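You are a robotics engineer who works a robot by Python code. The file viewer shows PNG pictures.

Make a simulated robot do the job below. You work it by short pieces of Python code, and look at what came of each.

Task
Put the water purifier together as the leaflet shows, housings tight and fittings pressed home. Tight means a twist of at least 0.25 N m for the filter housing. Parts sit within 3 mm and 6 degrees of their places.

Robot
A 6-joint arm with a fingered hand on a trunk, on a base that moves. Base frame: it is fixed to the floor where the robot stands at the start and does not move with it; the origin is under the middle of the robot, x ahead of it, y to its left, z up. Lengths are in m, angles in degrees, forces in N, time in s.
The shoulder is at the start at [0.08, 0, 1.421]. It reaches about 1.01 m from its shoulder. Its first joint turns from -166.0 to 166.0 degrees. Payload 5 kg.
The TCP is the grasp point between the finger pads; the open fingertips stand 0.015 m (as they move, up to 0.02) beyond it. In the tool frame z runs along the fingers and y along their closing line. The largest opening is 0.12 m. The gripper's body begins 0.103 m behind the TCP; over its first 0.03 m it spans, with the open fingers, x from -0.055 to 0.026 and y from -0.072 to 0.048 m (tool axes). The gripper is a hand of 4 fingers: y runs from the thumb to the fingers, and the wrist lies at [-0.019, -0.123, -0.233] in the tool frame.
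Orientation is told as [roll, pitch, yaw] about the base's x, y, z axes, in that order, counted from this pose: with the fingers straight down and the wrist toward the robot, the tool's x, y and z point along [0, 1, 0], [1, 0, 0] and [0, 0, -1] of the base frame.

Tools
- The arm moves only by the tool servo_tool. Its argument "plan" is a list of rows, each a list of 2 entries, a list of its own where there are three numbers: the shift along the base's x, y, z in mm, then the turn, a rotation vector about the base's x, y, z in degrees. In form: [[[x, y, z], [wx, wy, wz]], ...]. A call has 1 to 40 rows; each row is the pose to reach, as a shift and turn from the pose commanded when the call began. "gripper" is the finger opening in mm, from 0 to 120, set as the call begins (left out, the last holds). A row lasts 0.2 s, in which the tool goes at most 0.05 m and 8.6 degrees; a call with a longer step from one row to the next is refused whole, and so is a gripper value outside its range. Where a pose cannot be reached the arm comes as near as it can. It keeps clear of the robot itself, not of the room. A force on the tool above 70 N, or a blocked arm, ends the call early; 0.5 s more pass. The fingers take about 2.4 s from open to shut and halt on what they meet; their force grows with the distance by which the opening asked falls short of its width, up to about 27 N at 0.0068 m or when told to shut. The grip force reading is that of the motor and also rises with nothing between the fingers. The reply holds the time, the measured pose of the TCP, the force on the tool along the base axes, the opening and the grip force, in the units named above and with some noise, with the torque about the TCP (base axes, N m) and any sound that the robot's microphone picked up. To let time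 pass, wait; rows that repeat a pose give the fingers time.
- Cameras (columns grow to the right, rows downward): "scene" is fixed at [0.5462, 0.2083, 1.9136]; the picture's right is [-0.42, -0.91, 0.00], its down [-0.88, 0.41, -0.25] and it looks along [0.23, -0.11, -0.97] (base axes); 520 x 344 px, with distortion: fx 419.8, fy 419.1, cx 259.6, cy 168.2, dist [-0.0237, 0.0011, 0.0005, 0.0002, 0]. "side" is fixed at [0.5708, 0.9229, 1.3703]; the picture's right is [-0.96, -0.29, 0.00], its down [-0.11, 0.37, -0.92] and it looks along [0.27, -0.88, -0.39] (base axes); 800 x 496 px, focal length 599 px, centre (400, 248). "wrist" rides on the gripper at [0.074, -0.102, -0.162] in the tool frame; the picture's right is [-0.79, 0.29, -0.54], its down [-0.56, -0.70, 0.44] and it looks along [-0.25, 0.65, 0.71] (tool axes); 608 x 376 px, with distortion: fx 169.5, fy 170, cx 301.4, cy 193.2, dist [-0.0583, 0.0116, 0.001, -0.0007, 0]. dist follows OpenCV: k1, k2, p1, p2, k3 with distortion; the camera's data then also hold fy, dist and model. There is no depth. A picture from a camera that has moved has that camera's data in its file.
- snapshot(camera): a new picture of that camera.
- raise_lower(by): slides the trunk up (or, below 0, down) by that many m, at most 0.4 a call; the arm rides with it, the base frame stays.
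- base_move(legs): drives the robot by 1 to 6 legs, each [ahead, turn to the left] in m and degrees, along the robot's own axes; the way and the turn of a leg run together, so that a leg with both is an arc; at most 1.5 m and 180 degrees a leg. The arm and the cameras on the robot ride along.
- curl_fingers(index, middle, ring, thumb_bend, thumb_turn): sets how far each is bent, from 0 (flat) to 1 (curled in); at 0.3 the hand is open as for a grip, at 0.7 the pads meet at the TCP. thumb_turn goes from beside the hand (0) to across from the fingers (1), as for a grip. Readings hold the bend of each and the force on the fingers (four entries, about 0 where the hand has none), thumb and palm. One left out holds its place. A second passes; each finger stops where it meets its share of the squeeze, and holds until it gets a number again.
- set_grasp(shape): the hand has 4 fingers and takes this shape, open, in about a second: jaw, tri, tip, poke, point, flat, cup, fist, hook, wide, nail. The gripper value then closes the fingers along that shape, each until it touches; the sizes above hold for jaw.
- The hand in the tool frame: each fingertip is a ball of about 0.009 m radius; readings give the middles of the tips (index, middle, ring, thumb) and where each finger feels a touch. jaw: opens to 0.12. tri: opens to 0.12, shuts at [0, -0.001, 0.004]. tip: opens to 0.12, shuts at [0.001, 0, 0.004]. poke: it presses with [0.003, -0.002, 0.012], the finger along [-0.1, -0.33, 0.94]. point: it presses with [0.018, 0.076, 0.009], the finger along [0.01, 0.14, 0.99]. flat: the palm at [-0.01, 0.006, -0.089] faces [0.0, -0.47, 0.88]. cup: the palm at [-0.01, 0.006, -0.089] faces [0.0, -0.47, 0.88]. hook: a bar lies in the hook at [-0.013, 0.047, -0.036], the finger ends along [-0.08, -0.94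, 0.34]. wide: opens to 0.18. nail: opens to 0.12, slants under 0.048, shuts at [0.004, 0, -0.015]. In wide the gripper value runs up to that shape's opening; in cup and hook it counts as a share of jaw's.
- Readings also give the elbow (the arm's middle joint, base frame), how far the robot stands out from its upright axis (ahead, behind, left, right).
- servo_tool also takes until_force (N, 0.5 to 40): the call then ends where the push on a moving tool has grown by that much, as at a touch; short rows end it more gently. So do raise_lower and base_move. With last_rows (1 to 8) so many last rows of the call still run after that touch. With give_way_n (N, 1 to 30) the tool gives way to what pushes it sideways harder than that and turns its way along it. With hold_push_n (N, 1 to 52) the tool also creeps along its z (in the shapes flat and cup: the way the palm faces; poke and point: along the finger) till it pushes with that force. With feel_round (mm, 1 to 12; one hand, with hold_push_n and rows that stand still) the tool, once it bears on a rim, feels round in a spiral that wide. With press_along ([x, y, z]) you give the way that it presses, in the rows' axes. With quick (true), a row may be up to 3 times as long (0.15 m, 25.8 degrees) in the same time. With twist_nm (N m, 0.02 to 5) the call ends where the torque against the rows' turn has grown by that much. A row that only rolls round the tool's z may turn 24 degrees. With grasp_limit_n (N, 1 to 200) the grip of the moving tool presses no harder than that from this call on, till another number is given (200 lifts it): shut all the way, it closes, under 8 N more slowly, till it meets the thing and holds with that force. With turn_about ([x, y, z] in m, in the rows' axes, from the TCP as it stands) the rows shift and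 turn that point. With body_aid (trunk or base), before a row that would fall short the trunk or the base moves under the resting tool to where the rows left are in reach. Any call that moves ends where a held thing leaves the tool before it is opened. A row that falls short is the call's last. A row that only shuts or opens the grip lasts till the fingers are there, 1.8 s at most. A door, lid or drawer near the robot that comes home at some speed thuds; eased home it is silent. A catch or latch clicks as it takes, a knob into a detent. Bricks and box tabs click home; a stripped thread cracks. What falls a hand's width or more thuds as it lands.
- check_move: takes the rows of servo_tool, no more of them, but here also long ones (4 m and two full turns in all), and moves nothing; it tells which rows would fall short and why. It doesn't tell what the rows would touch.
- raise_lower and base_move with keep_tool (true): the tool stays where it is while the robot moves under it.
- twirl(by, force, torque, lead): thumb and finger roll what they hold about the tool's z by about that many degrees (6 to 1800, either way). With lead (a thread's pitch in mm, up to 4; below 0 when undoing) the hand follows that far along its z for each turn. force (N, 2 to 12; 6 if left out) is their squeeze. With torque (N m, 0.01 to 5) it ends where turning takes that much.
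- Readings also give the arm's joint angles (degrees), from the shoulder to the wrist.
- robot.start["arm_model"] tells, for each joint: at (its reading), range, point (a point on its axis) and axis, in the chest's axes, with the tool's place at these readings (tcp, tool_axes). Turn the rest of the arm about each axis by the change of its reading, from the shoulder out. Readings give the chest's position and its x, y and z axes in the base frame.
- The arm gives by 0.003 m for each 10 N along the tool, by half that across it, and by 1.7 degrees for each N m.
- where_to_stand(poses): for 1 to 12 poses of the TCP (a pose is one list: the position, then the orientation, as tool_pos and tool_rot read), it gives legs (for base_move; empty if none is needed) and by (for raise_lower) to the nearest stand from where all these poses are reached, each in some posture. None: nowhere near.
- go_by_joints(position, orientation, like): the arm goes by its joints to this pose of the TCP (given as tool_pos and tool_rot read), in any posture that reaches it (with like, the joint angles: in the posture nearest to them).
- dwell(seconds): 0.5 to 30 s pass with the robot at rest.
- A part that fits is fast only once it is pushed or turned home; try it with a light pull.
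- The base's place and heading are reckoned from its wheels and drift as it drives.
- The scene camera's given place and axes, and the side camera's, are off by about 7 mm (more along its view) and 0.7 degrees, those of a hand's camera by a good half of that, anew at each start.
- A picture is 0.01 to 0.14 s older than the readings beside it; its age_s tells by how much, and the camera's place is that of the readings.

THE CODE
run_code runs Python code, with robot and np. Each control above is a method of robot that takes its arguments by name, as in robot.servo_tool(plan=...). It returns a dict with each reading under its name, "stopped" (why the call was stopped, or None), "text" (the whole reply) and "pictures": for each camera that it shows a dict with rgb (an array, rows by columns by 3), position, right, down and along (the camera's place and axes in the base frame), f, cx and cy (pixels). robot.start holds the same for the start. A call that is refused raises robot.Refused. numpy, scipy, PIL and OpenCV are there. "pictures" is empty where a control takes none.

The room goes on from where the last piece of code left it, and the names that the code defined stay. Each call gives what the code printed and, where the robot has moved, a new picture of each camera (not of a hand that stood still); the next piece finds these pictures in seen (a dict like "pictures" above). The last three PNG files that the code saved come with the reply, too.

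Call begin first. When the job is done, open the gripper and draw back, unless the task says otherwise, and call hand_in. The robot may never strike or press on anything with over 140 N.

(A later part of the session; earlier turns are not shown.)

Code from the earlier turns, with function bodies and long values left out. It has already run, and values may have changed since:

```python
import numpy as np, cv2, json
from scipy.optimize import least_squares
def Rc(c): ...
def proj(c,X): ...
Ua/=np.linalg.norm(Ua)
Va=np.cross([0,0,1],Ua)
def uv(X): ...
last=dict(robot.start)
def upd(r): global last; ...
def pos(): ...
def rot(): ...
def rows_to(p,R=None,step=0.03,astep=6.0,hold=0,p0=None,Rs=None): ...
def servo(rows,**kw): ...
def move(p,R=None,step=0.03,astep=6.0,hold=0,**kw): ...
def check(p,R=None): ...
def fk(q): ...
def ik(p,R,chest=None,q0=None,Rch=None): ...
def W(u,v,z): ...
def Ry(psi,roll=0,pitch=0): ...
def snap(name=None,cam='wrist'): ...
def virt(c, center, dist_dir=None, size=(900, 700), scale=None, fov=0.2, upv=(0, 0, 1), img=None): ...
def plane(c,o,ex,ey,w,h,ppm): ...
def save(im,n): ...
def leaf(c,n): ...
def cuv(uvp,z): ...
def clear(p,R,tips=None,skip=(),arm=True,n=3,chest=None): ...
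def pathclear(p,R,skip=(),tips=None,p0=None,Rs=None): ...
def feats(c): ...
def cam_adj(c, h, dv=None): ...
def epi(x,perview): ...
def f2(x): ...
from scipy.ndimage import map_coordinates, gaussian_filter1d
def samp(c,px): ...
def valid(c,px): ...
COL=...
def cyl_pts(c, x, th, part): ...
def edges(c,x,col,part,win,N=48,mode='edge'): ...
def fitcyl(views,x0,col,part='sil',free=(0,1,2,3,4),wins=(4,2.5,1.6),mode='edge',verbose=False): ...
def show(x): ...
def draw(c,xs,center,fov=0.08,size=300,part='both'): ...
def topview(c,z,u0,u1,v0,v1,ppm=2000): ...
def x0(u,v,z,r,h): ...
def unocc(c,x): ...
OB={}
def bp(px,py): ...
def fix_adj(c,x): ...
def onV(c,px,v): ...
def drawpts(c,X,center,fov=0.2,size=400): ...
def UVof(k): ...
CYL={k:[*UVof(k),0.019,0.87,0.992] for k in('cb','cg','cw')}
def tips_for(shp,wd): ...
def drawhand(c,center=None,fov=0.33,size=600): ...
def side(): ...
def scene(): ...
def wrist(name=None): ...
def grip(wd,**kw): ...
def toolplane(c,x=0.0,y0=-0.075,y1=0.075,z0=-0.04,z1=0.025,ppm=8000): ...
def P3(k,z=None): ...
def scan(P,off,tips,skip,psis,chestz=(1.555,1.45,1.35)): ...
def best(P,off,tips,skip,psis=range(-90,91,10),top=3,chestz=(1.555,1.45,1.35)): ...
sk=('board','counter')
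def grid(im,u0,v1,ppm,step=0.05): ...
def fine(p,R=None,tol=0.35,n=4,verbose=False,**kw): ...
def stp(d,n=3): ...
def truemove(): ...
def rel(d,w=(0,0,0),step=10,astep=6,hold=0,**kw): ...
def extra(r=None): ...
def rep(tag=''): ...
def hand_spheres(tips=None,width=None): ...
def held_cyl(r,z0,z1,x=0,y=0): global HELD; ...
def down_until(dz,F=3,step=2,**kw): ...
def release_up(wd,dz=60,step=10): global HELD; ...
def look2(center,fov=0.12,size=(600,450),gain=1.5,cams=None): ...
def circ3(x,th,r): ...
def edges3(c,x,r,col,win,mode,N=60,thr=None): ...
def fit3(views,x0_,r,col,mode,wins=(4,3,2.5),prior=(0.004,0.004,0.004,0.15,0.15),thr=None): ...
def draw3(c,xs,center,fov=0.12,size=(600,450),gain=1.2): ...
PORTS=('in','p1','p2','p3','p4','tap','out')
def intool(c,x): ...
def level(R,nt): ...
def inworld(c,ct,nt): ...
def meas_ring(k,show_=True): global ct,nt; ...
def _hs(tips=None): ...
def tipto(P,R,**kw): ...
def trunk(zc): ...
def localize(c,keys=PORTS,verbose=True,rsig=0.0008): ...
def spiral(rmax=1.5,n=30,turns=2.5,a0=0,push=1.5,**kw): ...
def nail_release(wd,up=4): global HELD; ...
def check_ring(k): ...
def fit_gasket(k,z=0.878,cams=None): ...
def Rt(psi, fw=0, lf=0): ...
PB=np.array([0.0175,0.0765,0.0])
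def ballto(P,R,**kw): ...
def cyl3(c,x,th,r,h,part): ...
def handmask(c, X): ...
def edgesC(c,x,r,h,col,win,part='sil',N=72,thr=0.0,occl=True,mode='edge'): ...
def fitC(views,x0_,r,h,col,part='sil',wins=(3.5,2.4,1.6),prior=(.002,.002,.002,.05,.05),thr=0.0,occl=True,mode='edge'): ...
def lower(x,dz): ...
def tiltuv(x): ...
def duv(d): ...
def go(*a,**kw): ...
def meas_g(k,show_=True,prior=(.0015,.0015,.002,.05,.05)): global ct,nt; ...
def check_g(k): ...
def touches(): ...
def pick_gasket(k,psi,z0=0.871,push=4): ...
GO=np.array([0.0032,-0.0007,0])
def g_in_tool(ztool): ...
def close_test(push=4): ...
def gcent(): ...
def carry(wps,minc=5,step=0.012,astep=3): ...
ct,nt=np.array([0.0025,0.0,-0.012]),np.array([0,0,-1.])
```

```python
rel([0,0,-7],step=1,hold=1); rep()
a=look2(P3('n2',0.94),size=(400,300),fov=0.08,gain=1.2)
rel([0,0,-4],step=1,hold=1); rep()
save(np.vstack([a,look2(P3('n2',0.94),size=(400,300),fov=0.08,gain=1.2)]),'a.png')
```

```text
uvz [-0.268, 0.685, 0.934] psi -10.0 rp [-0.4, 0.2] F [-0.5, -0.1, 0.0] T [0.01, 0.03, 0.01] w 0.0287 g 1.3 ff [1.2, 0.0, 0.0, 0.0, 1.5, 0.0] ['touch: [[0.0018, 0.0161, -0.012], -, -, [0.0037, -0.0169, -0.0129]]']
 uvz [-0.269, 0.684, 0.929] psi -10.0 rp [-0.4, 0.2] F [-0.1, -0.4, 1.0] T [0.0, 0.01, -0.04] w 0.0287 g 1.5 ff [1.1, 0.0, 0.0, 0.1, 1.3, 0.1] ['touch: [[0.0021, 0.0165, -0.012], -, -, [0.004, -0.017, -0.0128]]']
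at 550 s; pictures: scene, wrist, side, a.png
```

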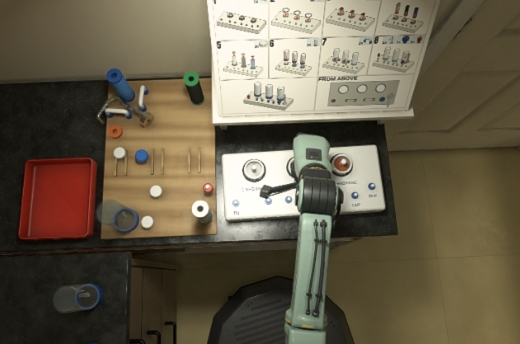

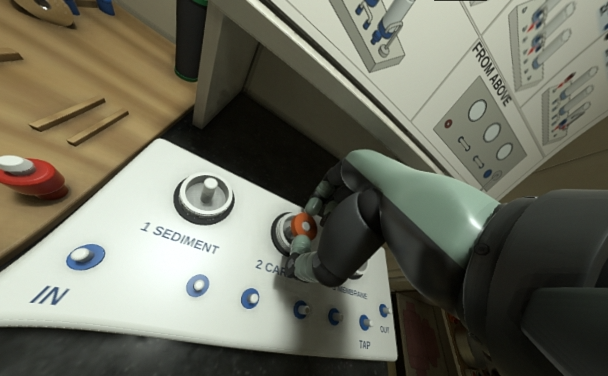

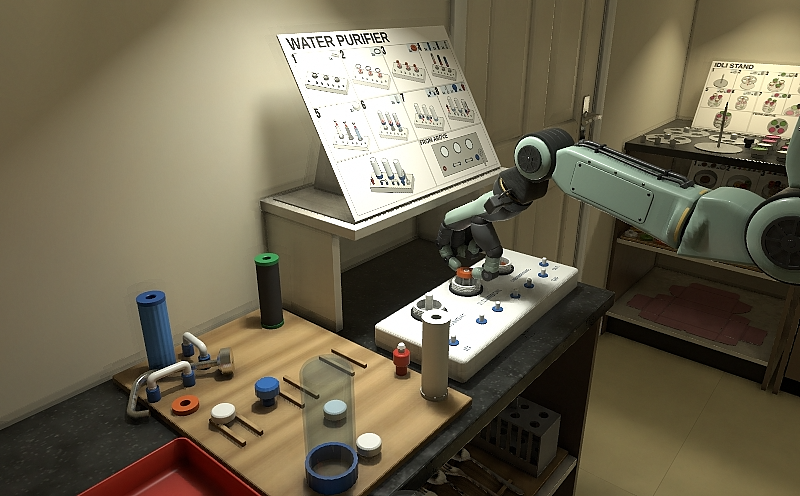

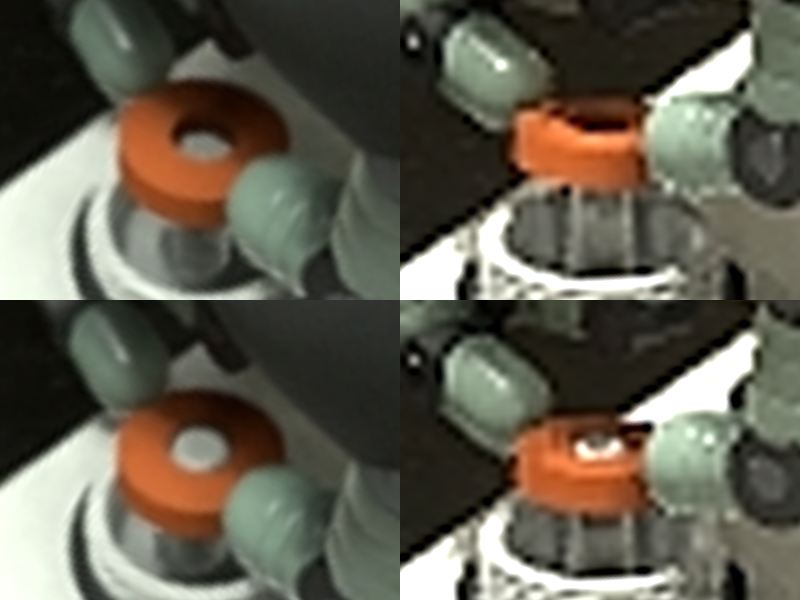

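```python
rel([0,0,-10],step=1,until_force=2.5,hold=1); rep()
grip(40); HELD=[]
rel([0,0,25],step=5)
go(W(-0.24,0.645,0.965),Ry(-20),minc=5,step=0.015,hold=2)
save(check_g('n2'),'a.png')
go(W(-0.38,0.61,1.03),Ry(0),minc=8)
upd(robot.set_grasp(shape='point'))
path=[W(-0.7405,0.821,0.8845),W(-0.70,0.80,0.8845),W(-0.66,0.797,0.8845),W(-0.62,0.80,0.8845),W(-0.58,0.81,0.8845)]
res=[]
for psi in (-20,0,20,40):
  for fw in (0,10,20):
    for lf in (-10,0,10):
        R=Rt(psi,fw,lf); o=min(clear(P-R@PB,R,skip=sk+('g1',),n=1,arm=False)[0][0] for P in path); q,e,_=ik(path[0]-R@PB,R,chest=[0.234,0.247,1.47])
        if e<0.002: res.append((o,psi,fw,lf,q[3]))
res.sort(reverse=True); print(res[:6])
```

```text
uvz [-0.269, 0.684, 0.92] psi -10.0 rp [-0.4, 0.2] F [-0.3, -0.8, -0.1] T [0.01, -0.02, 0.03] w 0.0285 g 0.8 ff [1.1, 0.0, 0.1, 0.0, 1.1, 0.0] ['touch: [[0.0026, 0.0159, -0.0119], -, -, [0.0034, -0.0168, -0.0135]]']
go [-0.241  0.645  0.967] psi -19.8 err [0.1 1.2 1.6] clr (11, 'shelf') stop None
  loc [ 0.44 -0.7   0.6 ] [-0.02 -0.    0.01] ['in', 'p1', 'p2', 'p3', 'n1', 'n2', 'n3'] 0.2
go [-0.378  0.61   1.027] psi -0.2 err [-0.6 -2.  -3.4] clr (43, 'shelf') stop None
[((21, 'knob'), -20, 20, -10, np.float64(49.0)), ((19, 'leaf'), 20, 20, 10, np.float64(53.0)), ((18, 'knob'), 0, 20, 0, np.float64(56.0)), ((18, 'knob'), -20, 20, 0, np.float64(35.0)), ((17, 'knob'), 0, 20, 10, np.float64(46.0)), ((14, 'knob'), -20, 10, -10, np.float64(59.0))]
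at 559 s; pictures: scene, wrist, side, a.png
```

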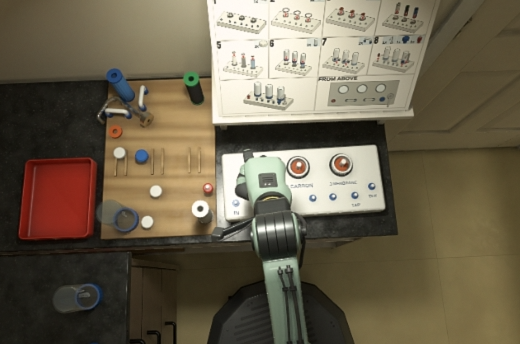

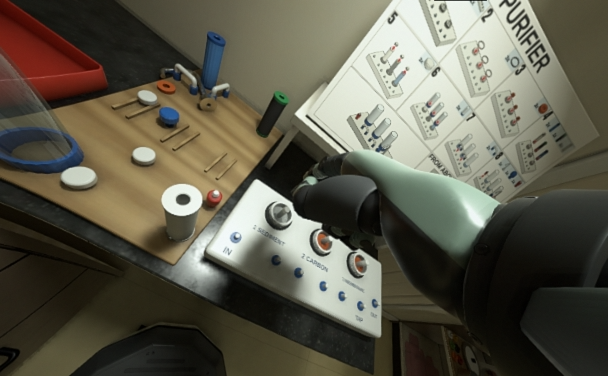

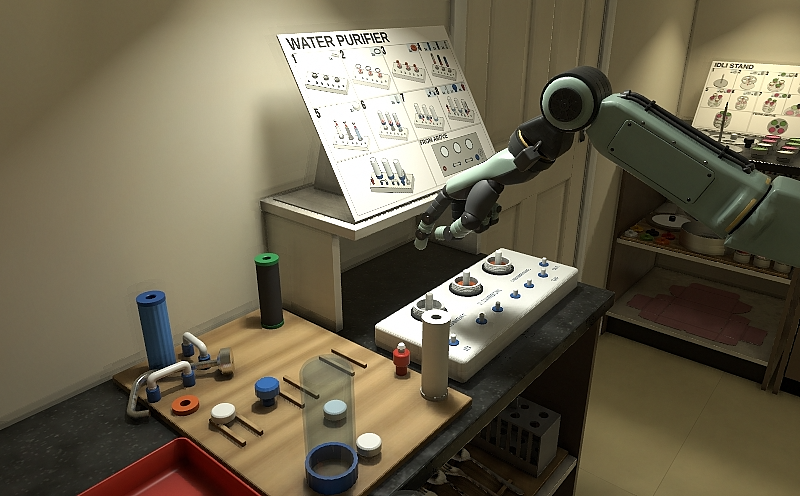

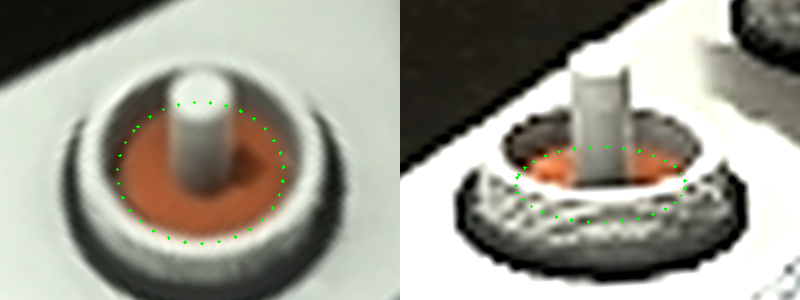

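```python
R=Rt(0,20,0)
go(W(-0.56,0.62,1.06),Ry(0),minc=8)
go(W(-0.64,0.70,1.05),R,minc=8)
trunk(1.48)
ballto(W(-0.7405,0.821,0.96),R,minc=8)
ballto(W(-0.7405,0.821,0.897),R,minc=5,step=0.01,skip=('g1',),hold=2)
c=wrist(); x,e,n=fitC([c,side()],np.r_[P3('g1',0.878),0,0],0.0174,0.008,'orange',prior=(.002,.002,.0001,.002,.002),thr=0.02); print(show(x)[:3],e,n,'ball',uv(pos()+rot()@PB))
down_until(16,1.5,step=1); rep()
def drag(d,push=1.5,step=3):
    n=int(np.ceil(np.linalg.norm(d)/step)); servo([[(np.array(d)*(i+1)/n).tolist(),[0,0,0]] for i in range(n)],hold_push_n=push,press_along=[0,0,-1]); rep()
drag(40*Ua-21*Va)
save(look2(pos()+rot()@PB,size=(400,300),fov=0.14),'a.png')
```

```text
go [-0.563  0.619  1.063] psi 0.1 err [0.1 3.1 3.2] clr (48, 'shelf') stop None
go [-0.639  0.703  1.05 ] psi 0.3 err [ 2.4 -1.5 -0.4] clr (95, 'shelf') stop None
trunk [0.2331, 0.2479, 1.4837] [-0.639  0.702  1.05 ] []
go [-0.721  0.749  0.988] psi 0.4 err [-0.4 -1.5  1.6] clr (52, 'u2b') stop None
go [-0.724  0.747  0.923] psi -0.2 err [-2.   1.9 -0.3] clr (18, 'board') stop None
[-740.9  820.9  878.5] 0.2 [34, 58] ball [-0.741  0.818  0.896]
 uvz [-0.722, 0.749, 0.912] psi -0.2 rp [0.1, 20.1] F [-0.5, 0.8, 1.2] T [-0.03, -0.08, -0.03] w 0.1151 g 0.1 ff [1.0, 0.0, 0.0, 0.0, 0.0, 0.0] ['touch: [[0.0168, 0.0733, 0.0073], -, -, -]', "stopped in row 11: the force on the tool changed by as much as was asked; the commanded pose now lies on the row's line, as far along as the tool got"]
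 uvz [-0.683, 0.726, 0.912] psi -0.0 rp [0.3, 19.9] F [0.9, 0.2, 3.9] T [0.03, -0.19, 0.07] w 0.0001 g 0.1 ff [3.0, 0.0, 0.0, 0.0, 0.0, 0.0] ['touch: [[0.0158, 0.0769, 0.0071], -, -, -]']
at 575 s; pictures: scene, wrist, side, a.png
```

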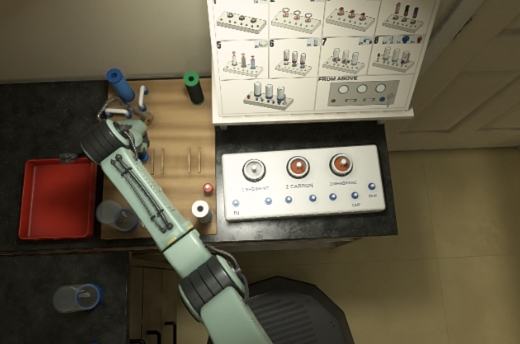

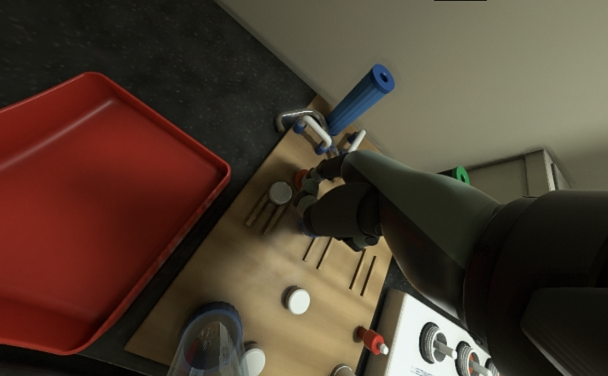

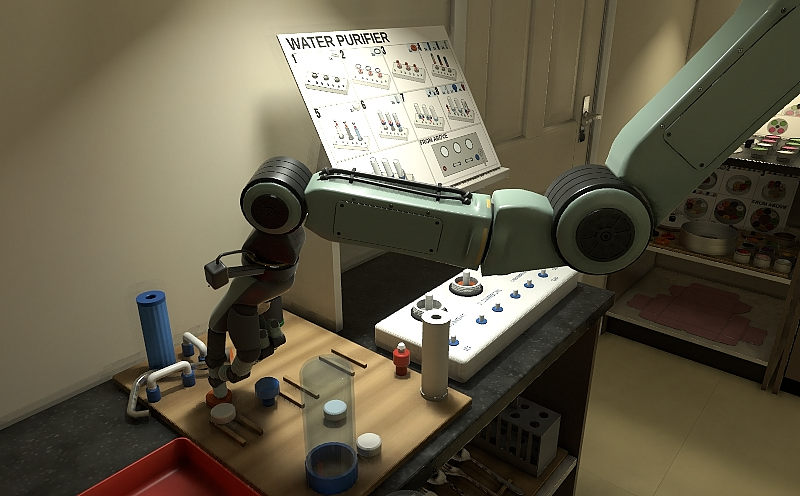

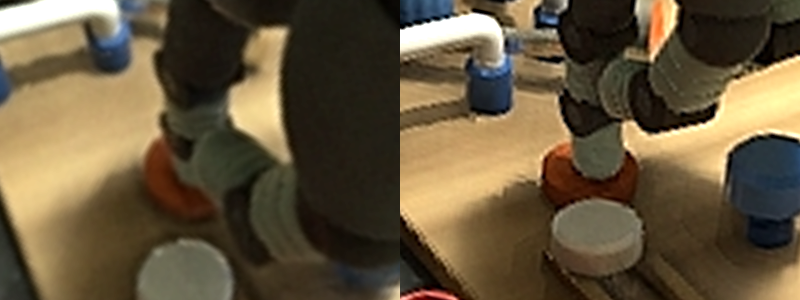

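```python
drag(60*Ua-1*Va); drag(52*Ua+9*Va)
rel([0,0,40],step=8)
go(W(-0.60,0.74,1.0),Ry(0),minc=8)
upd(robot.set_grasp(shape='nail')); grip(42)
c=wrist(); s_=side(); x,e,n=fitC([c,s_],np.r_[W(-0.589,0.806,0.878),0,0],0.0174,0.008,'orange',prior=(.005,.005,.0003,.002,.002),thr=0.02,wins=(6,4,2.4,1.6)); print(show(x)[:3],e,n)
OB['g1'][:2]=x[:2]; CYL['g1']=[*UVof('g1'),0.017,0.87,0.878]
best(P3('g1',0.871),(0.003,0,-0.004),tips_for('nail',42),sk+('g1',),chestz=(1.50,))
save(np.hstack([draw3(cc,[(x,0.0174)],x[:3],fov=0.1,size=(400,300)) for cc in(c,s_)]),'a.png')
```

```text
uvz [-0.622, 0.725, 0.913] psi -0.2 rp [0.2, 20.1] F [-0.5, 0.9, 1.7] T [0.02, -0.12, 0.04] w 0.0001 g 0.1 ff [2.1, 0.0, 0.0, 0.0, 0.0, 0.0] ['touch: [[0.0164, 0.0748, 0.0068], -, -, -]']
 uvz [-0.571, 0.735, 0.912] psi -0.1 rp [0.0, 20.2] F [-0.2, 0.2, 0.2] T [0.02, -0.01, -0.02] w 0.115 g 0.0 ff [1.3, 0.0, 0.0, 0.0, 0.0, 0.1] ['touch: [[0.0136, 0.0772, 0.0054], -, -, -]']
go [-0.603  0.739  1.001] psi -0.5 err [0.2 2.8 0.9] clr (43, 'leaf') stop None
[-589.   805.8  878.9] 0.2 [72, 72]
    ([(18, 'raild'), (27, 'raile'), (28, 'cg')], 0, 1.5)
    ([(18, 'raile'), (22, 'spb'), (26, 'cg')], 10, 1.5)
    ([(10, 'raild'), (32, 'cg'), (34, 'railc')], -10, 1.5)
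at 590 s; pictures: scene, wrist, side, a.png
```

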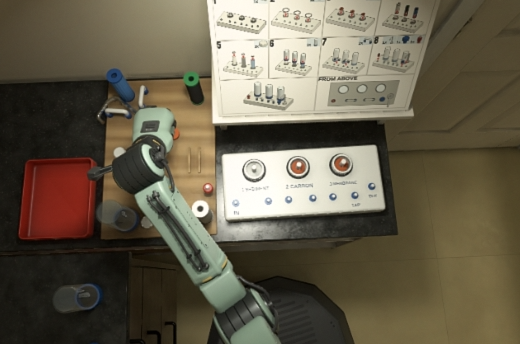

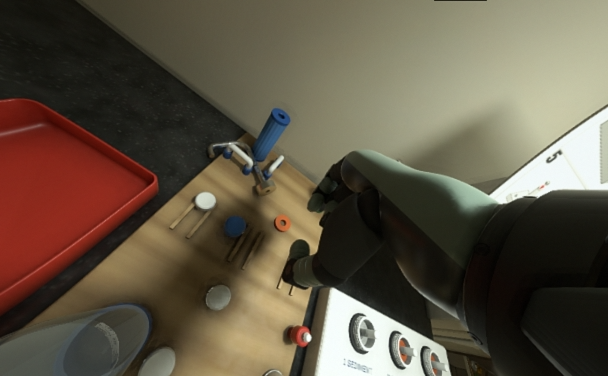

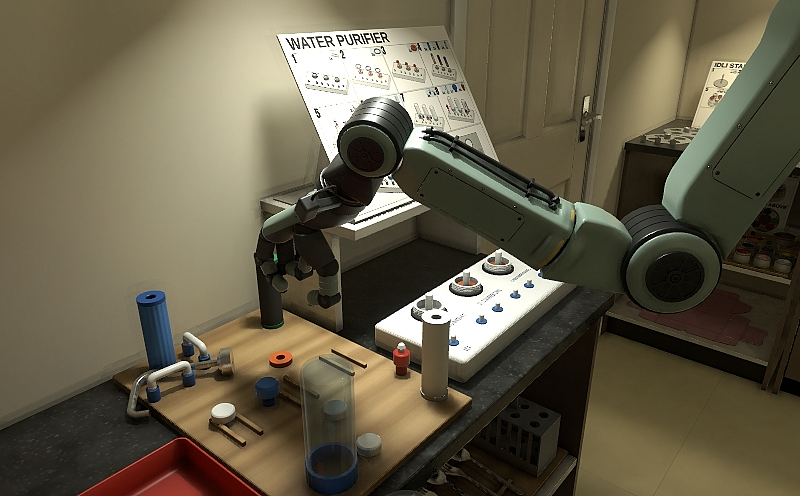

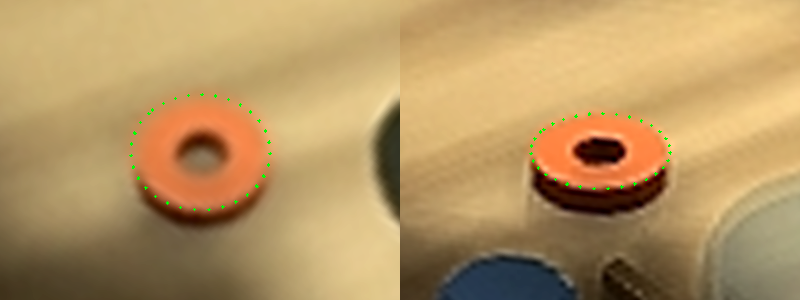

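```python
R=Ry(5); p=P3('g1',0.0)-R@GO
go(p+[0,0,0.93],R,minc=4,step=0.02)
go(p+[0,0,0.882],R,minc=3,step=0.01,hold=2,skip=('g1',))
down_until(22,2.0,step=1); rep()
for i in range(2):
    t_=g_in_tool(-0.0115); cor=t_[:2]-np.array([2.7,-1.0])
    if abs(cor[0])<0.9 and abs(cor[1])<2.5: break
    rel([0,0,2]); rel(rot()@np.r_[cor,0],step=2); down_until(8,2.0,step=1)
close_test(); CYL.pop('g1')
```

```text
go [-0.585  0.808  0.928] psi 5.4 err [ 1.1 -1.4 -2.5] clr (28, 'cg') stop None
go [-0.587  0.806  0.884] psi 4.9 err [-0.9  1.   1.9] clr (18, 'board') stop None
 uvz [-0.587, 0.807, 0.867] psi 4.8 rp [0.0, -0.4] F [0.1, 0.9, 0.2] T [-0.04, -0.05, 0.01] w 0.0424 g 0.0 ff [1.5, 0.0, 0.1, 0.0, 0.0, 0.0] ['touch: [[0.0078, 0.0249, -0.0042], -, -, -]', "stopped in row 20: the force on the tool changed by as much as was asked; the commanded pose now lies on the row's line, as far along as the tool got"]
in tool [  1.6   0.2 -11.5] 0.4 [59]
in tool [  2.6  -0.4 -11.5] 0.28 [57]
 uvz [-0.586, 0.807, 0.865] psi 4.9 rp [-0.1, -0.4] F [0.14, -0.36, 3.65] T [0.04, -0.01, -0.02] w 0.0316 g 2.0 ff [3.4, 0.0, 0.0, 0.0, 2.2, 0.0] ['touch: [[0.0067, 0.0181, -0.0085], -, -, [0.0041, -0.0228, -0.0085]]']
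0.0289 [1.9, 0.0, 0.1, 0.0, 1.9, 0.0] ['touch: [[0.0031, 0.0154, -0.013], -, -, [0.0048, -0.0167, -0.0145]]']
0.0289 [1.8, 0.0, 0.0, 0.1, 1.7, 0.0] ['touch: [[0.0021, 0.0168, -0.0133], -, -, [0.0061, -0.0172, -0.0141]]']
0.0289 [1.8, 0.0, 0.0, 0.0, 1.8, 0.0] ['touch: [[0.0015, 0.0158, -0.0128], -, -, [0.0058, -0.017, -0.0135]]']
in tool [  2.5  -0.4 -12.5] 0.21 [46]
at 610 s; pictures: scene, wrist, side
```

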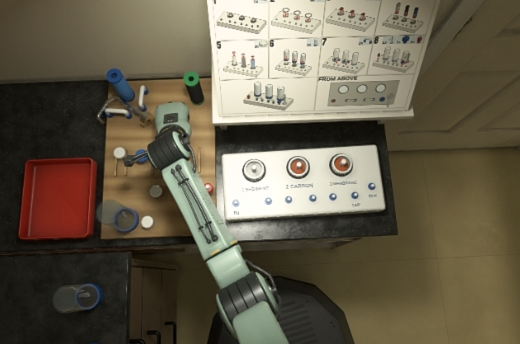

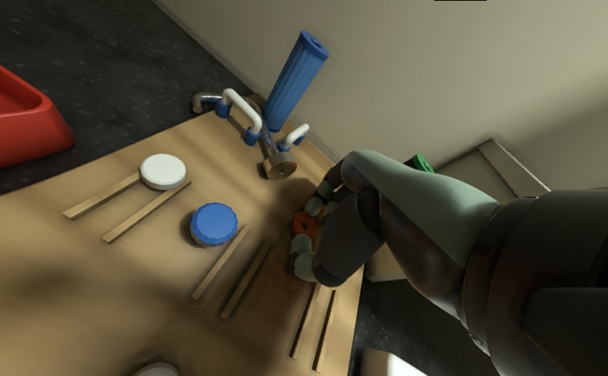

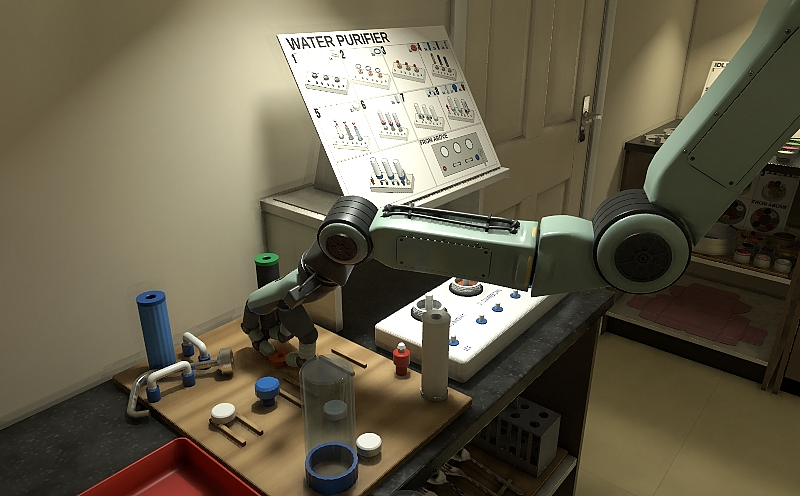

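```python
ct,nt=np.array([0.0025,0.0,-0.012]),np.array([0,0,-1.])
HELD=[(0.003+0.013*np.cos(a),0.013*np.sin(a),-0.009,0.004) for a in np.arange(8)*np.pi/4]
carry([(W(-0.587,0.805,0.895),Ry(5)),(W(-0.565,0.715,0.93),Ry(-10)),(W(-0.47,0.695,0.94),Ry(-25)),(W(-0.42,0.68,0.946),Ry(-15)),(P3('n1',0.955)-Ry(-10)@ct,Ry(-10))])
d=meas_g('n1',prior=(.0007,.0007,.0007,.02,.02))
```

```text
Traceback (most recent call last):
  File "code89", line 4, in <module>
    carry([(W(-0.587,0.805,0.895),Ry(5)),(W(-0.565,0.715,0.93),Ry(-10)),(W(-0.47,0.695,0.94),Ry(-25)),(W(-0.42,0.68,0.946),Ry(-15)),(P3('n1',0.955)-Ry(-10)@ct,Ry(-10))])
    ~~~~~^^^^^^^^^^^^^^^^^^^^^^^^^^^^^^^^^^^^^^^^^^^^^^^^^^^^^^^^^^^^^^^^^^^^^^^^^^^^^^^^^^^^^^^^^^^^^^^^^^^^^^^^^^^^^^^^^^^^^^^^^^^^^^^^^^^^^^^^^^^^^^^^^^^^^^^^^^^^^^^^
  File "code82", line 7, in carry
    if c[0]<minc: raise Exception(f'clearance {c} to {uv(p)}')
                  ^^^^^^^^^^^^^^^^^^^^^^^^^^^^^^^^^^^^^^^^^^^^
Exception: clearance (4, 'board') to [-0.587  0.805  0.895]
at 610 s; pictures: none, as the robot has not moved
```

```python
rel([0,0,25],step=8)
carry([(W(-0.565,0.715,0.93),Ry(-10)),(W(-0.47,0.695,0.94),Ry(-25)),(W(-0.42,0.68,0.946),Ry(-15)),(P3('n1',0.955)-Ry(-10)@ct,Ry(-10))],minc=4)
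d=meas_g('n1',prior=(.0007,.0007,.0007,.02,.02))
```

```text
[-0.567  0.714  0.93 ] 0.0289 [1.8, 0.0, 0.0, 0.0, 1.8, 0.0] ['touch: [[0.0015, 0.0159, -0.0125], -, -, [0.0041, -0.0171, -0.014]]']
[-0.467  0.696  0.94 ] 0.0289 [1.7, 0.0, 0.0, 0.0, 1.7, 0.0] ['touch: [[0.0024, 0.0159, -0.0125], -, -, [0.0042, -0.0165, -0.0134]]']
[-0.422  0.68   0.946] 0.0289 [1.7, 0.0, 0.0, 0.0, 1.7, 0.0] ['touch: [[0.0018, 0.016, -0.0131], -, -, [0.0053, -0.0168, -0.0133]]']
[-0.378  0.683  0.944] 0.0289 [1.7, 0.0, 0.0, 0.1, 1.8, 0.1] ['touch: [[0.0016, 0.0158, -0.0129], -, -, [0.0042, -0.0171, -0.013]]']
  loc [-0.61 -0.43  0.44] [-0.09  0.01  0.05] ['in', 'p1', 'p2', 'p3', 'p4', 'tap', 'out', 'n3'] 0.18
gasket bottom - spigot top [1.5 1.2 7. ] tilt [-2.4  2.5] 0.31 [33, 42] tool [  3.8   1.2 -10.5]
at 618 s; pictures: scene, wrist, side, a.png
```

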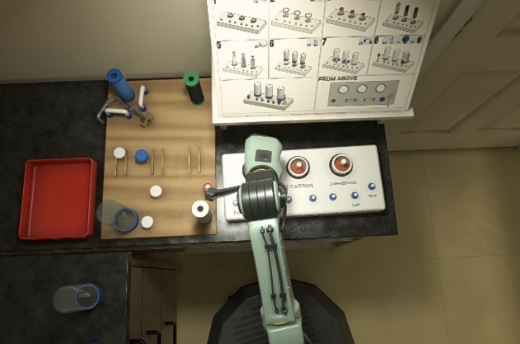

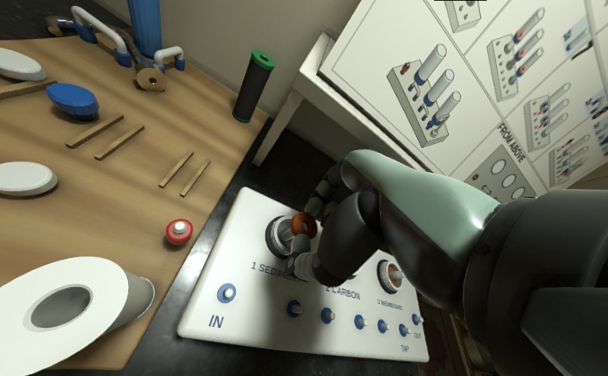

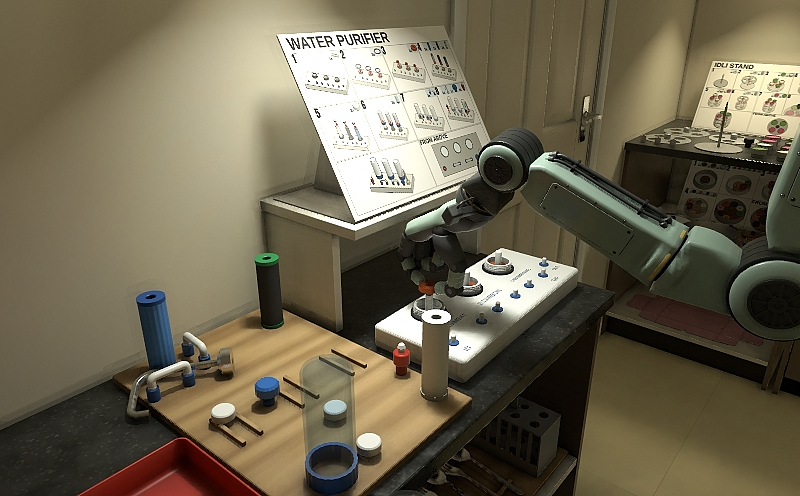

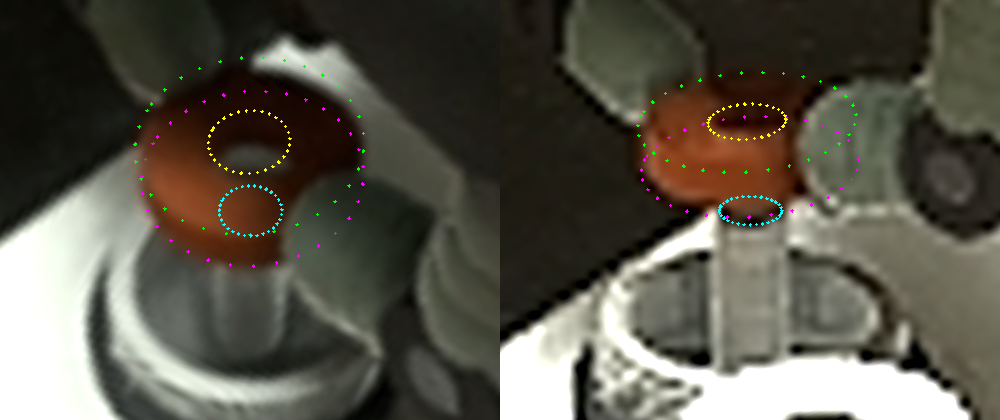

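```python
rel([0,0,-5],step=2,hold=1)
a=look2(P3('n1',0.94),size=(400,300),fov=0.08,gain=1.8)
rel([0,0,-6],step=1,hold=1); rep()
save(np.vstack([a,look2(P3('n1',0.94),size=(400,300),fov=0.08,gain=1.8)]),'a.png')
```

```text
uvz [-0.38, 0.683, 0.932] psi -9.9 rp [0.1, 0.2] F [0.4, 0.6, -0.1] T [-0.02, 0.0, -0.04] w 0.0289 g 1.6 ff [1.7, 0.0, 0.0, 0.0, 1.7, 0.1] ['touch: [[0.0012, 0.0153, -0.0127], -, -, [0.0047, -0.0168, -0.0139]]']
at 621 s; pictures: scene, wrist, side, a.png
```

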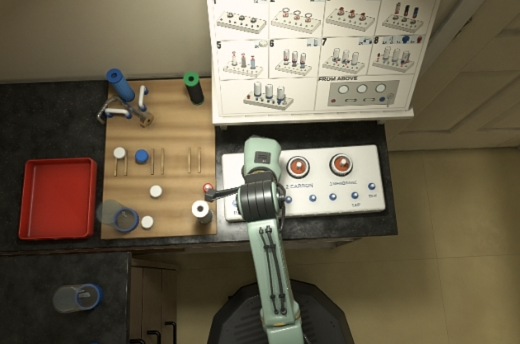

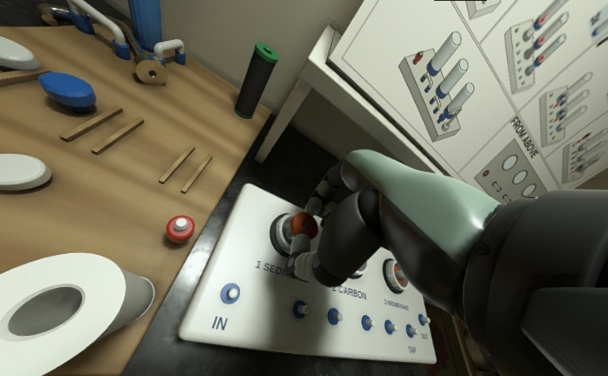

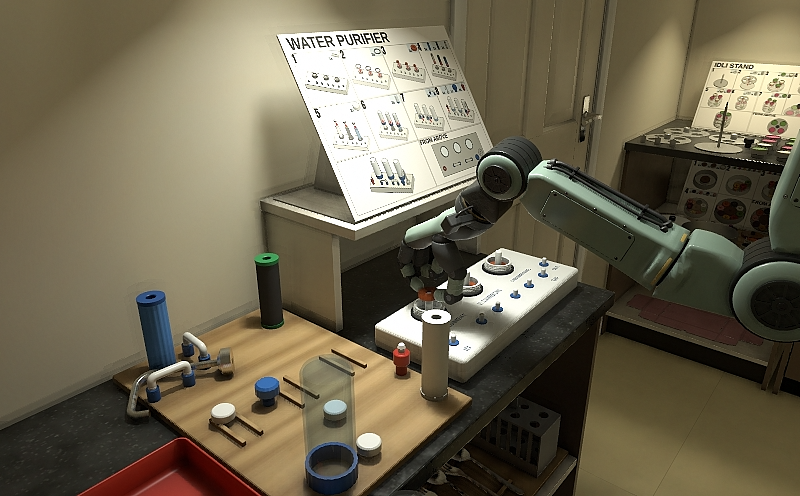

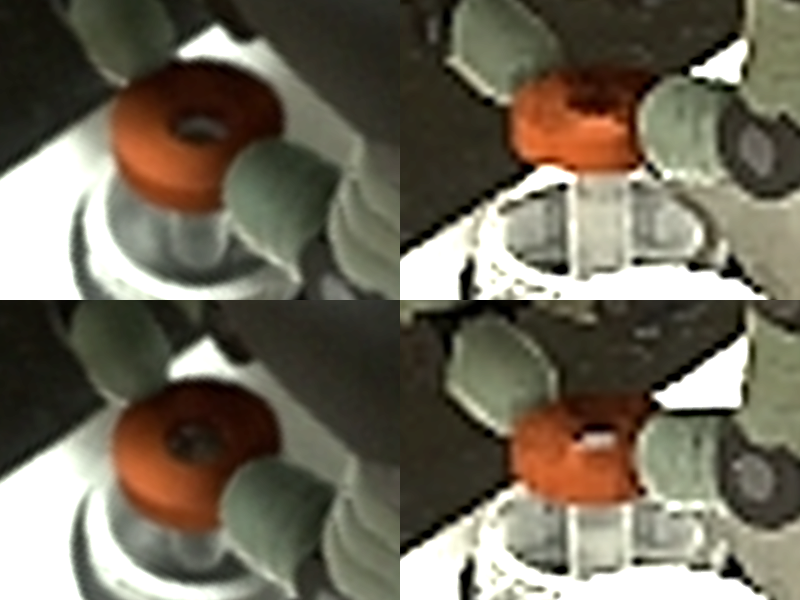

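```python
rel([0,0,-12],step=1,until_force=2.5,hold=1); rep()
grip(40); HELD=[]
rel([0,0,25],step=5)
go(W(-0.35,0.645,0.965),Ry(-20),minc=5,step=0.015,hold=2)
save(check_g('n1'),'a.png')
go(W(-0.38,0.62,1.04),Ry(-15),minc=8)
trunk(1.55)
upd(robot.set_grasp(shape='tri')); grip(56)
tp=tips_for('tri',36)
for psi in (-60,-45,-30,-15,0,20,40):
    print(psi,[clear(P3(k,z),Ry(psi),tp,n=1)[0][0] for k in('n1','n3') for z in (1.01,1.05)],ik(P3('n1',1.05),Ry(psi))[:2])
```

```text
uvz [-0.38, 0.683, 0.922] psi -9.9 rp [0.1, 0.2] F [-0.8, 0.7, 0.1] T [0.01, 0.02, 0.02] w 0.0289 g 2.5 ff [1.6, 0.0, 0.1, 0.0, 1.6, 0.1] ['touch: [[0.002, 0.0163, -0.0136], -, -, [0.0053, -0.0173, -0.0143]]']
go [-0.35   0.644  0.965] psi -19.7 err [-0.6  0.  -0.1] clr (12, 'shelf') stop None
  loc [ 0.24  0.19 -0.42] [-0.11  0.    0.04] ['in', 'p1', 'p4', 'tap', 'out', 'n1', 'n2'] 0.2
go [-0.38   0.621  1.041] psi -15.2 err [ 0.9 -0.2  0.8] clr (43, 'shelf') stop None
trunk [0.2343, 0.2471, 1.5489] [-0.38  0.62  1.04] []
-60 [(25, 'shelf'), (28, 'shelf'), (24, 'shelf'), (28, 'shelf')] (array([  -7.,   10.,    0.,  108.,  -38., -107.,   65.]), 0.0)
-45 [(16, 'shelf'), (21, 'shelf'), (16, 'shelf'), (21, 'shelf')] (array([ -5.,   6.,   0., 113., -33., -99.,  51.]), 0.0)
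-30 [(11, 'shelf'), (17, 'shelf'), (10, 'shelf'), (16, 'shelf')] (array([ -1.,   3.,   0., 117., -25., -92.,  37.]), 0.0)
-15 [(9, 'shelf'), (15, 'shelf'), (8, 'shelf'), (15, 'shelf')] (array([  3.,   1.,   0., 119., -15., -86.,  21.]), 0.0)
0 [(10, 'shelf'), (16, 'shelf'), (9, 'shelf'), (16, 'shelf')] (array([  8.,   1.,   0., 120.,  -3., -84.,   4.]), 0.0)
20 [(7, 'shelf'), (16, 'shelf'), (6, 'shelf'), (16, 'shelf')] (array([ 15.,   3.,   0., 118.,  13., -86., -19.]), 0.0)
40 [(2, 'shelf'), (16, 'shelf'), (2, 'shelf'), (16, 'shelf')] (array([ 19.,   7.,   0., 113.,  26., -92., -39.]), 0.0)
at 633 s; pictures: scene, wrist, side, a.png
```

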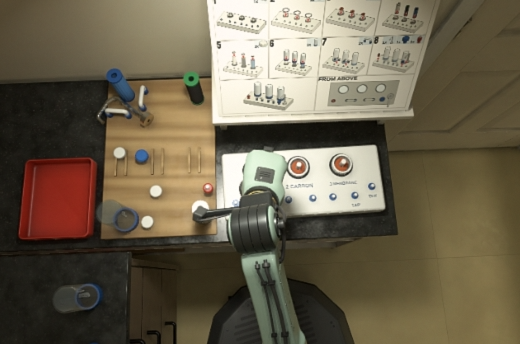

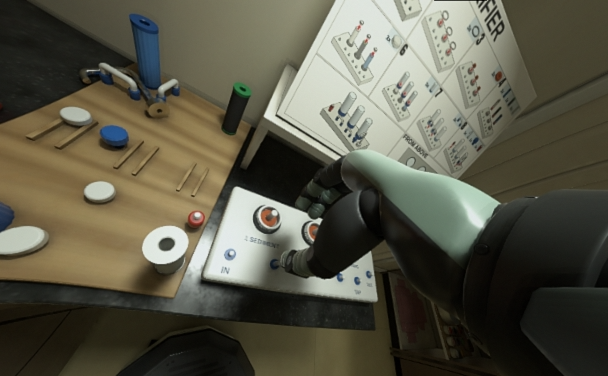

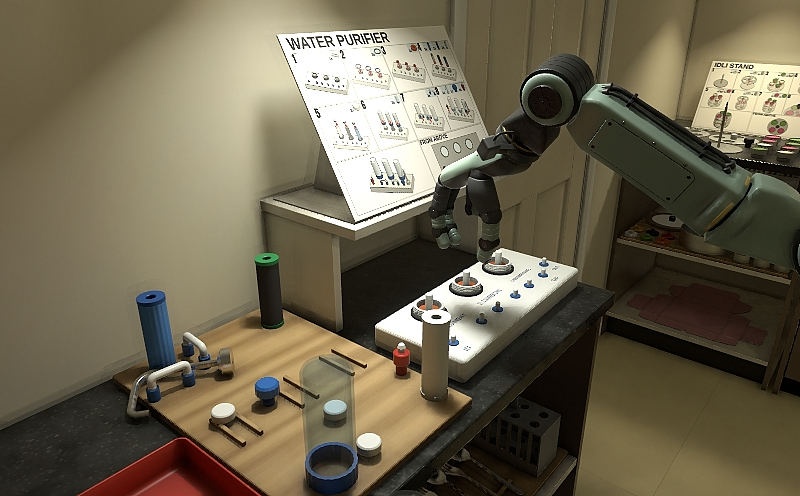

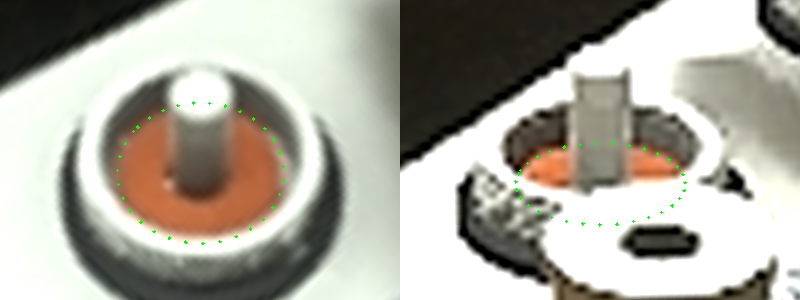

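```python
R=Ry(-30); CO=np.array([0.0,-0.001,0.0]); p=P3('cw',0.0)-R@CO
go(p+[0,0,1.04],R,minc=8)
go(p+[0,0,1.012],R,minc=2,step=0.01,hold=2)
c=wrist(); s_=side(); x,e,n=fitC([c,s_],np.r_[P3('cw',0.991),0,0],0.0188,0,'bright',part='top',prior=(.002,.002,.0005,.002,.002)); t_=c['tR'].T@(x[:3]-c['tp'])*1000; print(show(x)[:3],e,n,t_)
go(p+[0,0,0.973],R,minc=3,step=0.008,skip=('cw',),until_force=3)
grip(10,grasp_limit_n=10); rep(); print(last['fingertips'])
del CYL['cw']; held_cyl(0.019,-0.018,0.103)
rel([0,0,25],step=5,hold=2); rep()
save(look2(pos()+[0,0,-0.045],size=(400,560),fov=0.12,gain=1.2),'a.png')
```

```text
go [-0.51   0.583  1.041] psi -29.7 err [0.7 0.3 0.9] clr (35, 'cw') stop None
go [-0.508  0.583  1.012] psi -29.9 err [ 0.5 -1.7  0. ] clr (14, 'cw') stop None
[-510.6  585.3  991.4] 0.44 [9, 15] [ 3.5347  0.531  20.5707]
go [-0.509  0.58   0.972] psi -30.2 err [-1.5  0.5 -1.5] clr (44, 'red') stop None
 uvz [-0.509, 0.58, 0.972] psi -30.2 rp [0.0, 0.1] F [-0.06, -0.13, 0.59] T [-0.02, -0.01, -0.02] w 0.0303 g 9.8 ff [6.2, 4.0, 0.0, 0.1, 10.0, 0.0] ['touch: [[0.0104, 0.0164, 0.0043], [-0.0092, 0.0157, 0.0049], -, [0.0019, -0.0188, 0.0036]]']
[[0.0119, 0.0224, 0.0051], [-0.0109, 0.023, 0.0042], [-0.033, -0.0082, -0.0719], [0.0004, -0.0258, 0.0029]]
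 uvz [-0.511, 0.581, 0.997] psi -30.2 rp [0.1, 0.1] F [-0.49, 0.37, -0.48] T [0.03, -0.03, 0.01] w 0.0297 g 9.7 ff [6.3, 4.0, 0.1, 0.0, 9.9, 0.0] ['touch: [[0.0104, 0.017, 0.0047], [-0.0091, 0.0161, 0.0036], -, [0.0019, -0.0187, 0.0028]]']
at 640 s; pictures: scene, wrist, side, a.png
```

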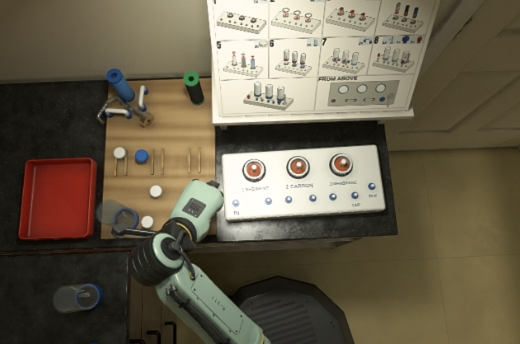

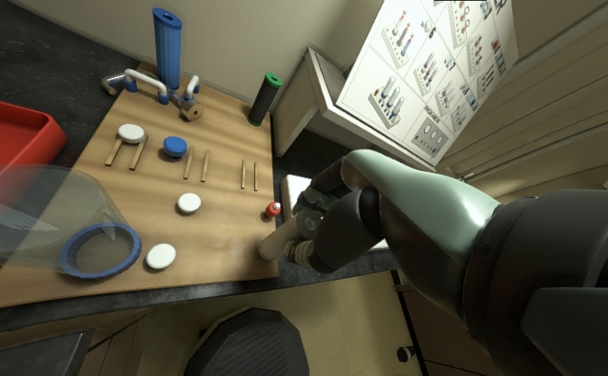

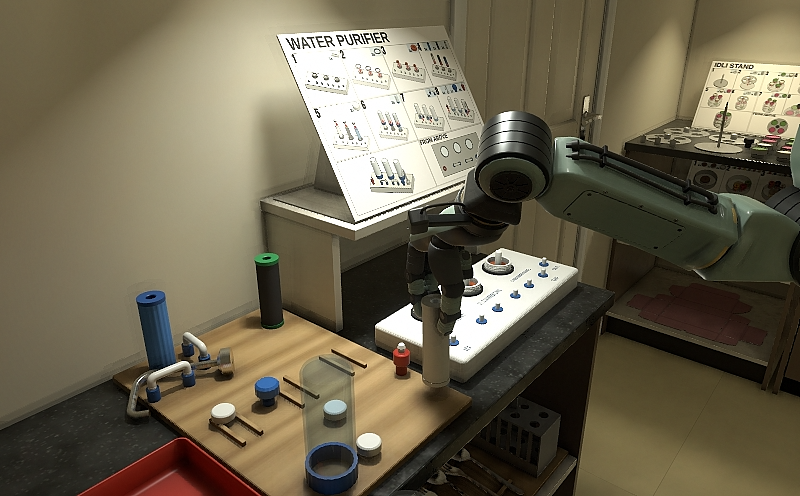

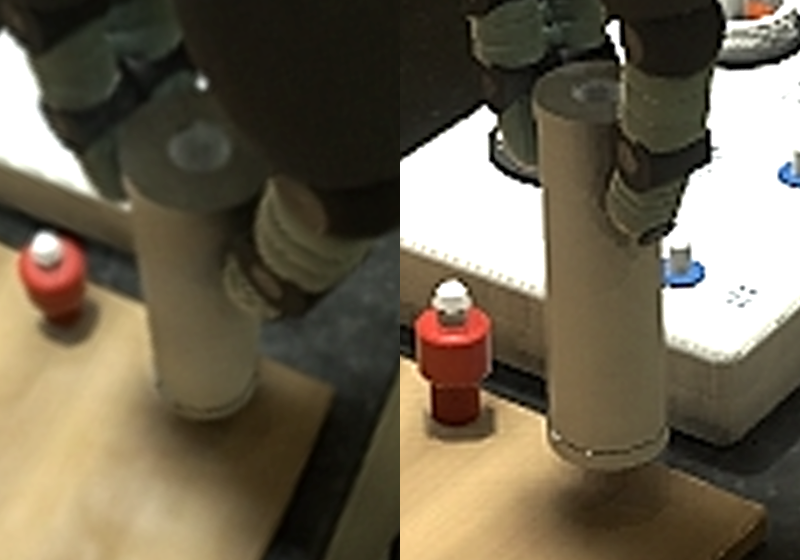

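```python
def axis_pts(c,B,n,r,hs):
    # silhouette points of a cylinder, bottom centre B, axis n
    v=B-c['position']; v=v-(v@n)*n; D=np.linalg.norm(v); v/=D; s=np.cross(v,n); a=r/D
    out=[];nr=[]
    for sg in(1,-1):
        e=sg*s*np.sqrt(1-a*a)-v*a
        out.append(B+np.outer(hs,n)+r*e); nr.append(np.tile(e,(len(hs),1)))
    return np.vstack(out),np.vstack(nr),np.tile(n,(2*len(hs),1))
def arc_pts(c,B,n,r,h=0,span=75,N=21,far=False):
    v=B-c['position']; v=v-(v@n)*n; v/=np.linalg.norm(v); s=np.cross(v,n); th=np.radians(np.linspace(-span,span,N))
    e=(1 if far else -1)*np.outer(np.cos(th),v)+np.outer(np.sin(th),s)
    return B+h*n+r*e,e,np.cross(n,e)
def nvec(x): n=np.array([x[3],x[4],1.]); return n/np.linalg.norm(n)
def search(c,X,e,tg,win,thr=4.0,occl=True,col=None):
    p=proj(c,X); t=proj(c,X+1e-4*tg)-p; t/=np.linalg.norm(t,axis=1,keepdims=True); nn=np.c_[t[:,1],-t[:,0]]
    sg=np.sign((nn*(proj(c,X+1e-4*e)-p)).sum(1)); sg[sg==0]=1; nn*=sg[:,None]
    s=np.arange(-win-1,win+1.01,0.2); v=samp(c,p[:,None]+s[None,:,None]*nn[:,None])
    if col is None: g=np.linalg.norm(gaussian_filter1d(np.sqrt(v+4)*16,3,axis=1,order=1),axis=2)*5
    else: g=-gaussian_filter1d(COL[col](v),3,axis=1,order=1)*5*255
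    j=g[:,5:-5].argmax(1)+5; ok=(j>5)&(j<len(s)-6)&valid(c,p)&(g[np.arange(len(j)),j]>thr)
    if occl: ok&=~handmask(c,X)
    return ok,p+s[j][:,None]*nn,nn
def fitM(views,model,x0_,prior_fn,wins=(3.5,2.4,1.6),thr=5.0,col=None,occl=True,scale=None):
    x=np.array(x0_,float)
    for win in wins:
        E=[search(c,*model(c,x),win,thr,occl,col) for c in views]
        def f(y): return np.concatenate([((proj(c,model(c,y)[0])-q)*nn).sum(1)[ok] for c,(ok,q,nn) in zip(views,E)]+[0.5*prior_fn(y)])
        s=least_squares(f,x,loss='soft_l1',f_scale=0.25,x_scale=scale or [.001,.001,.001,.01,.01]); x=s.x
    return x,round(float(np.median(np.abs(s.fun))),2),[int(e[0].sum()) for e in E]
def cat(*a): return tuple(np.vstack(z) for z in zip(*a))
def drawM(c,model,x,center,fov=0.1,size=(450,520),gain=1.2,marks=()):
    vc=virt(c,center,size=size,fov=fov); im=np.clip(vc['rgb']*float(gain),0,255).astype(np.uint8)
    for p in proj(vc,model(c,x)[0]): cv2.circle(im,(int(round(p[0]*8)),int(round(p[1]*8))),9,(0,255,0),-1,shift=3)
    for xx,r in marks:
        for p in proj(vc,circ3(np.array(xx),np.arange(0,6.28,0.2),r)): cv2.circle(im,(int(round(p[0]*8)),int(round(p[1]*8))),8,(255,0,255),-1,shift=3)
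    return im
RB,RC=0.0180,0.0190
def cart_model(c,x): return cat(axis_pts(c,x[:3],nvec(x),RB,np.linspace(0.008,0.085,16)),arc_pts(c,x[:3],nvec(x),RC))
def views2(keys=PORTS):
    c=localize(wrist(),keys); s_=side(); s_['tp'],s_['tR']=c['tp'],c['tR']; return c,s_
def meas_cart(k,zref=0.94,show_=True,keys=PORTS):
    global ct,nt
    c,s_=views2(keys); L=CL
    def pri(y):
        b,n=intool(c,y); g=b+n*(L-0.004)
        return np.r_[(g[:2]-GP)/0.0008,(b[2]-L)/0.0008,(n[:2])/0.05]
    x,e,n=fitM([c,s_],cart_model,inworld(c,ct,nt),pri); ct,nt=intool(c,x); d=x[:3]-P3(k,zref)
    print('bottom-target',duv(d),'tilt',tiltuv(x),e,n,'tool',np.round(ct*1000,1))
    if show_: save(np.hstack([drawM(cc,cart_model,x,x[:3]+[0,0,0.02],marks=[(np.r_[OB[k][:3],0,0],0.0225)]) for cc in(c,s_)]),'a.png')
    return d,x
CL=0.102; GP=np.array([0.0008,-0.0012]); ct,nt=np.r_[GP,CL],np.array([0,0,-1.])
go(W(-0.51,0.585,1.055),Ry(-30),minc=8)
go(W(-0.40,0.65,1.056),Ry(-35),minc=8,step=0.02)
go(P3('n1',0.948)-Ry(-35)@ct,Ry(-35),minc=3,step=0.01,hold=2)
d,x=meas_cart('n1')
```

```text
go [-0.509  0.586  1.055] psi -29.9 err [ 0.1 -1.4 -0.3] clr (24, 'board') stop None
go [-0.402  0.649  1.056] psi -34.8 err [-0.1  1.8  0.2] clr (23, 'sn1') stop None
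go [-0.38   0.685  1.05 ] psi -34.9 err [ 0.5 -1.  -0.2] clr (8, 'sn1') stop None
  loc [-0.11  1.21  0.08] [-0.01  0.   -0.01] ['in', 'p1', 'p2', 'p3', 'p4', 'tap', 'out'] 0.17
bottom-target [ 1.8 -0.7  9.6] tilt [-1.6  1.2] 0.2 [39, 50] tool [ -1.5  -0.9 100.3]
at 645 s; pictures: scene, wrist, side, a.png
```

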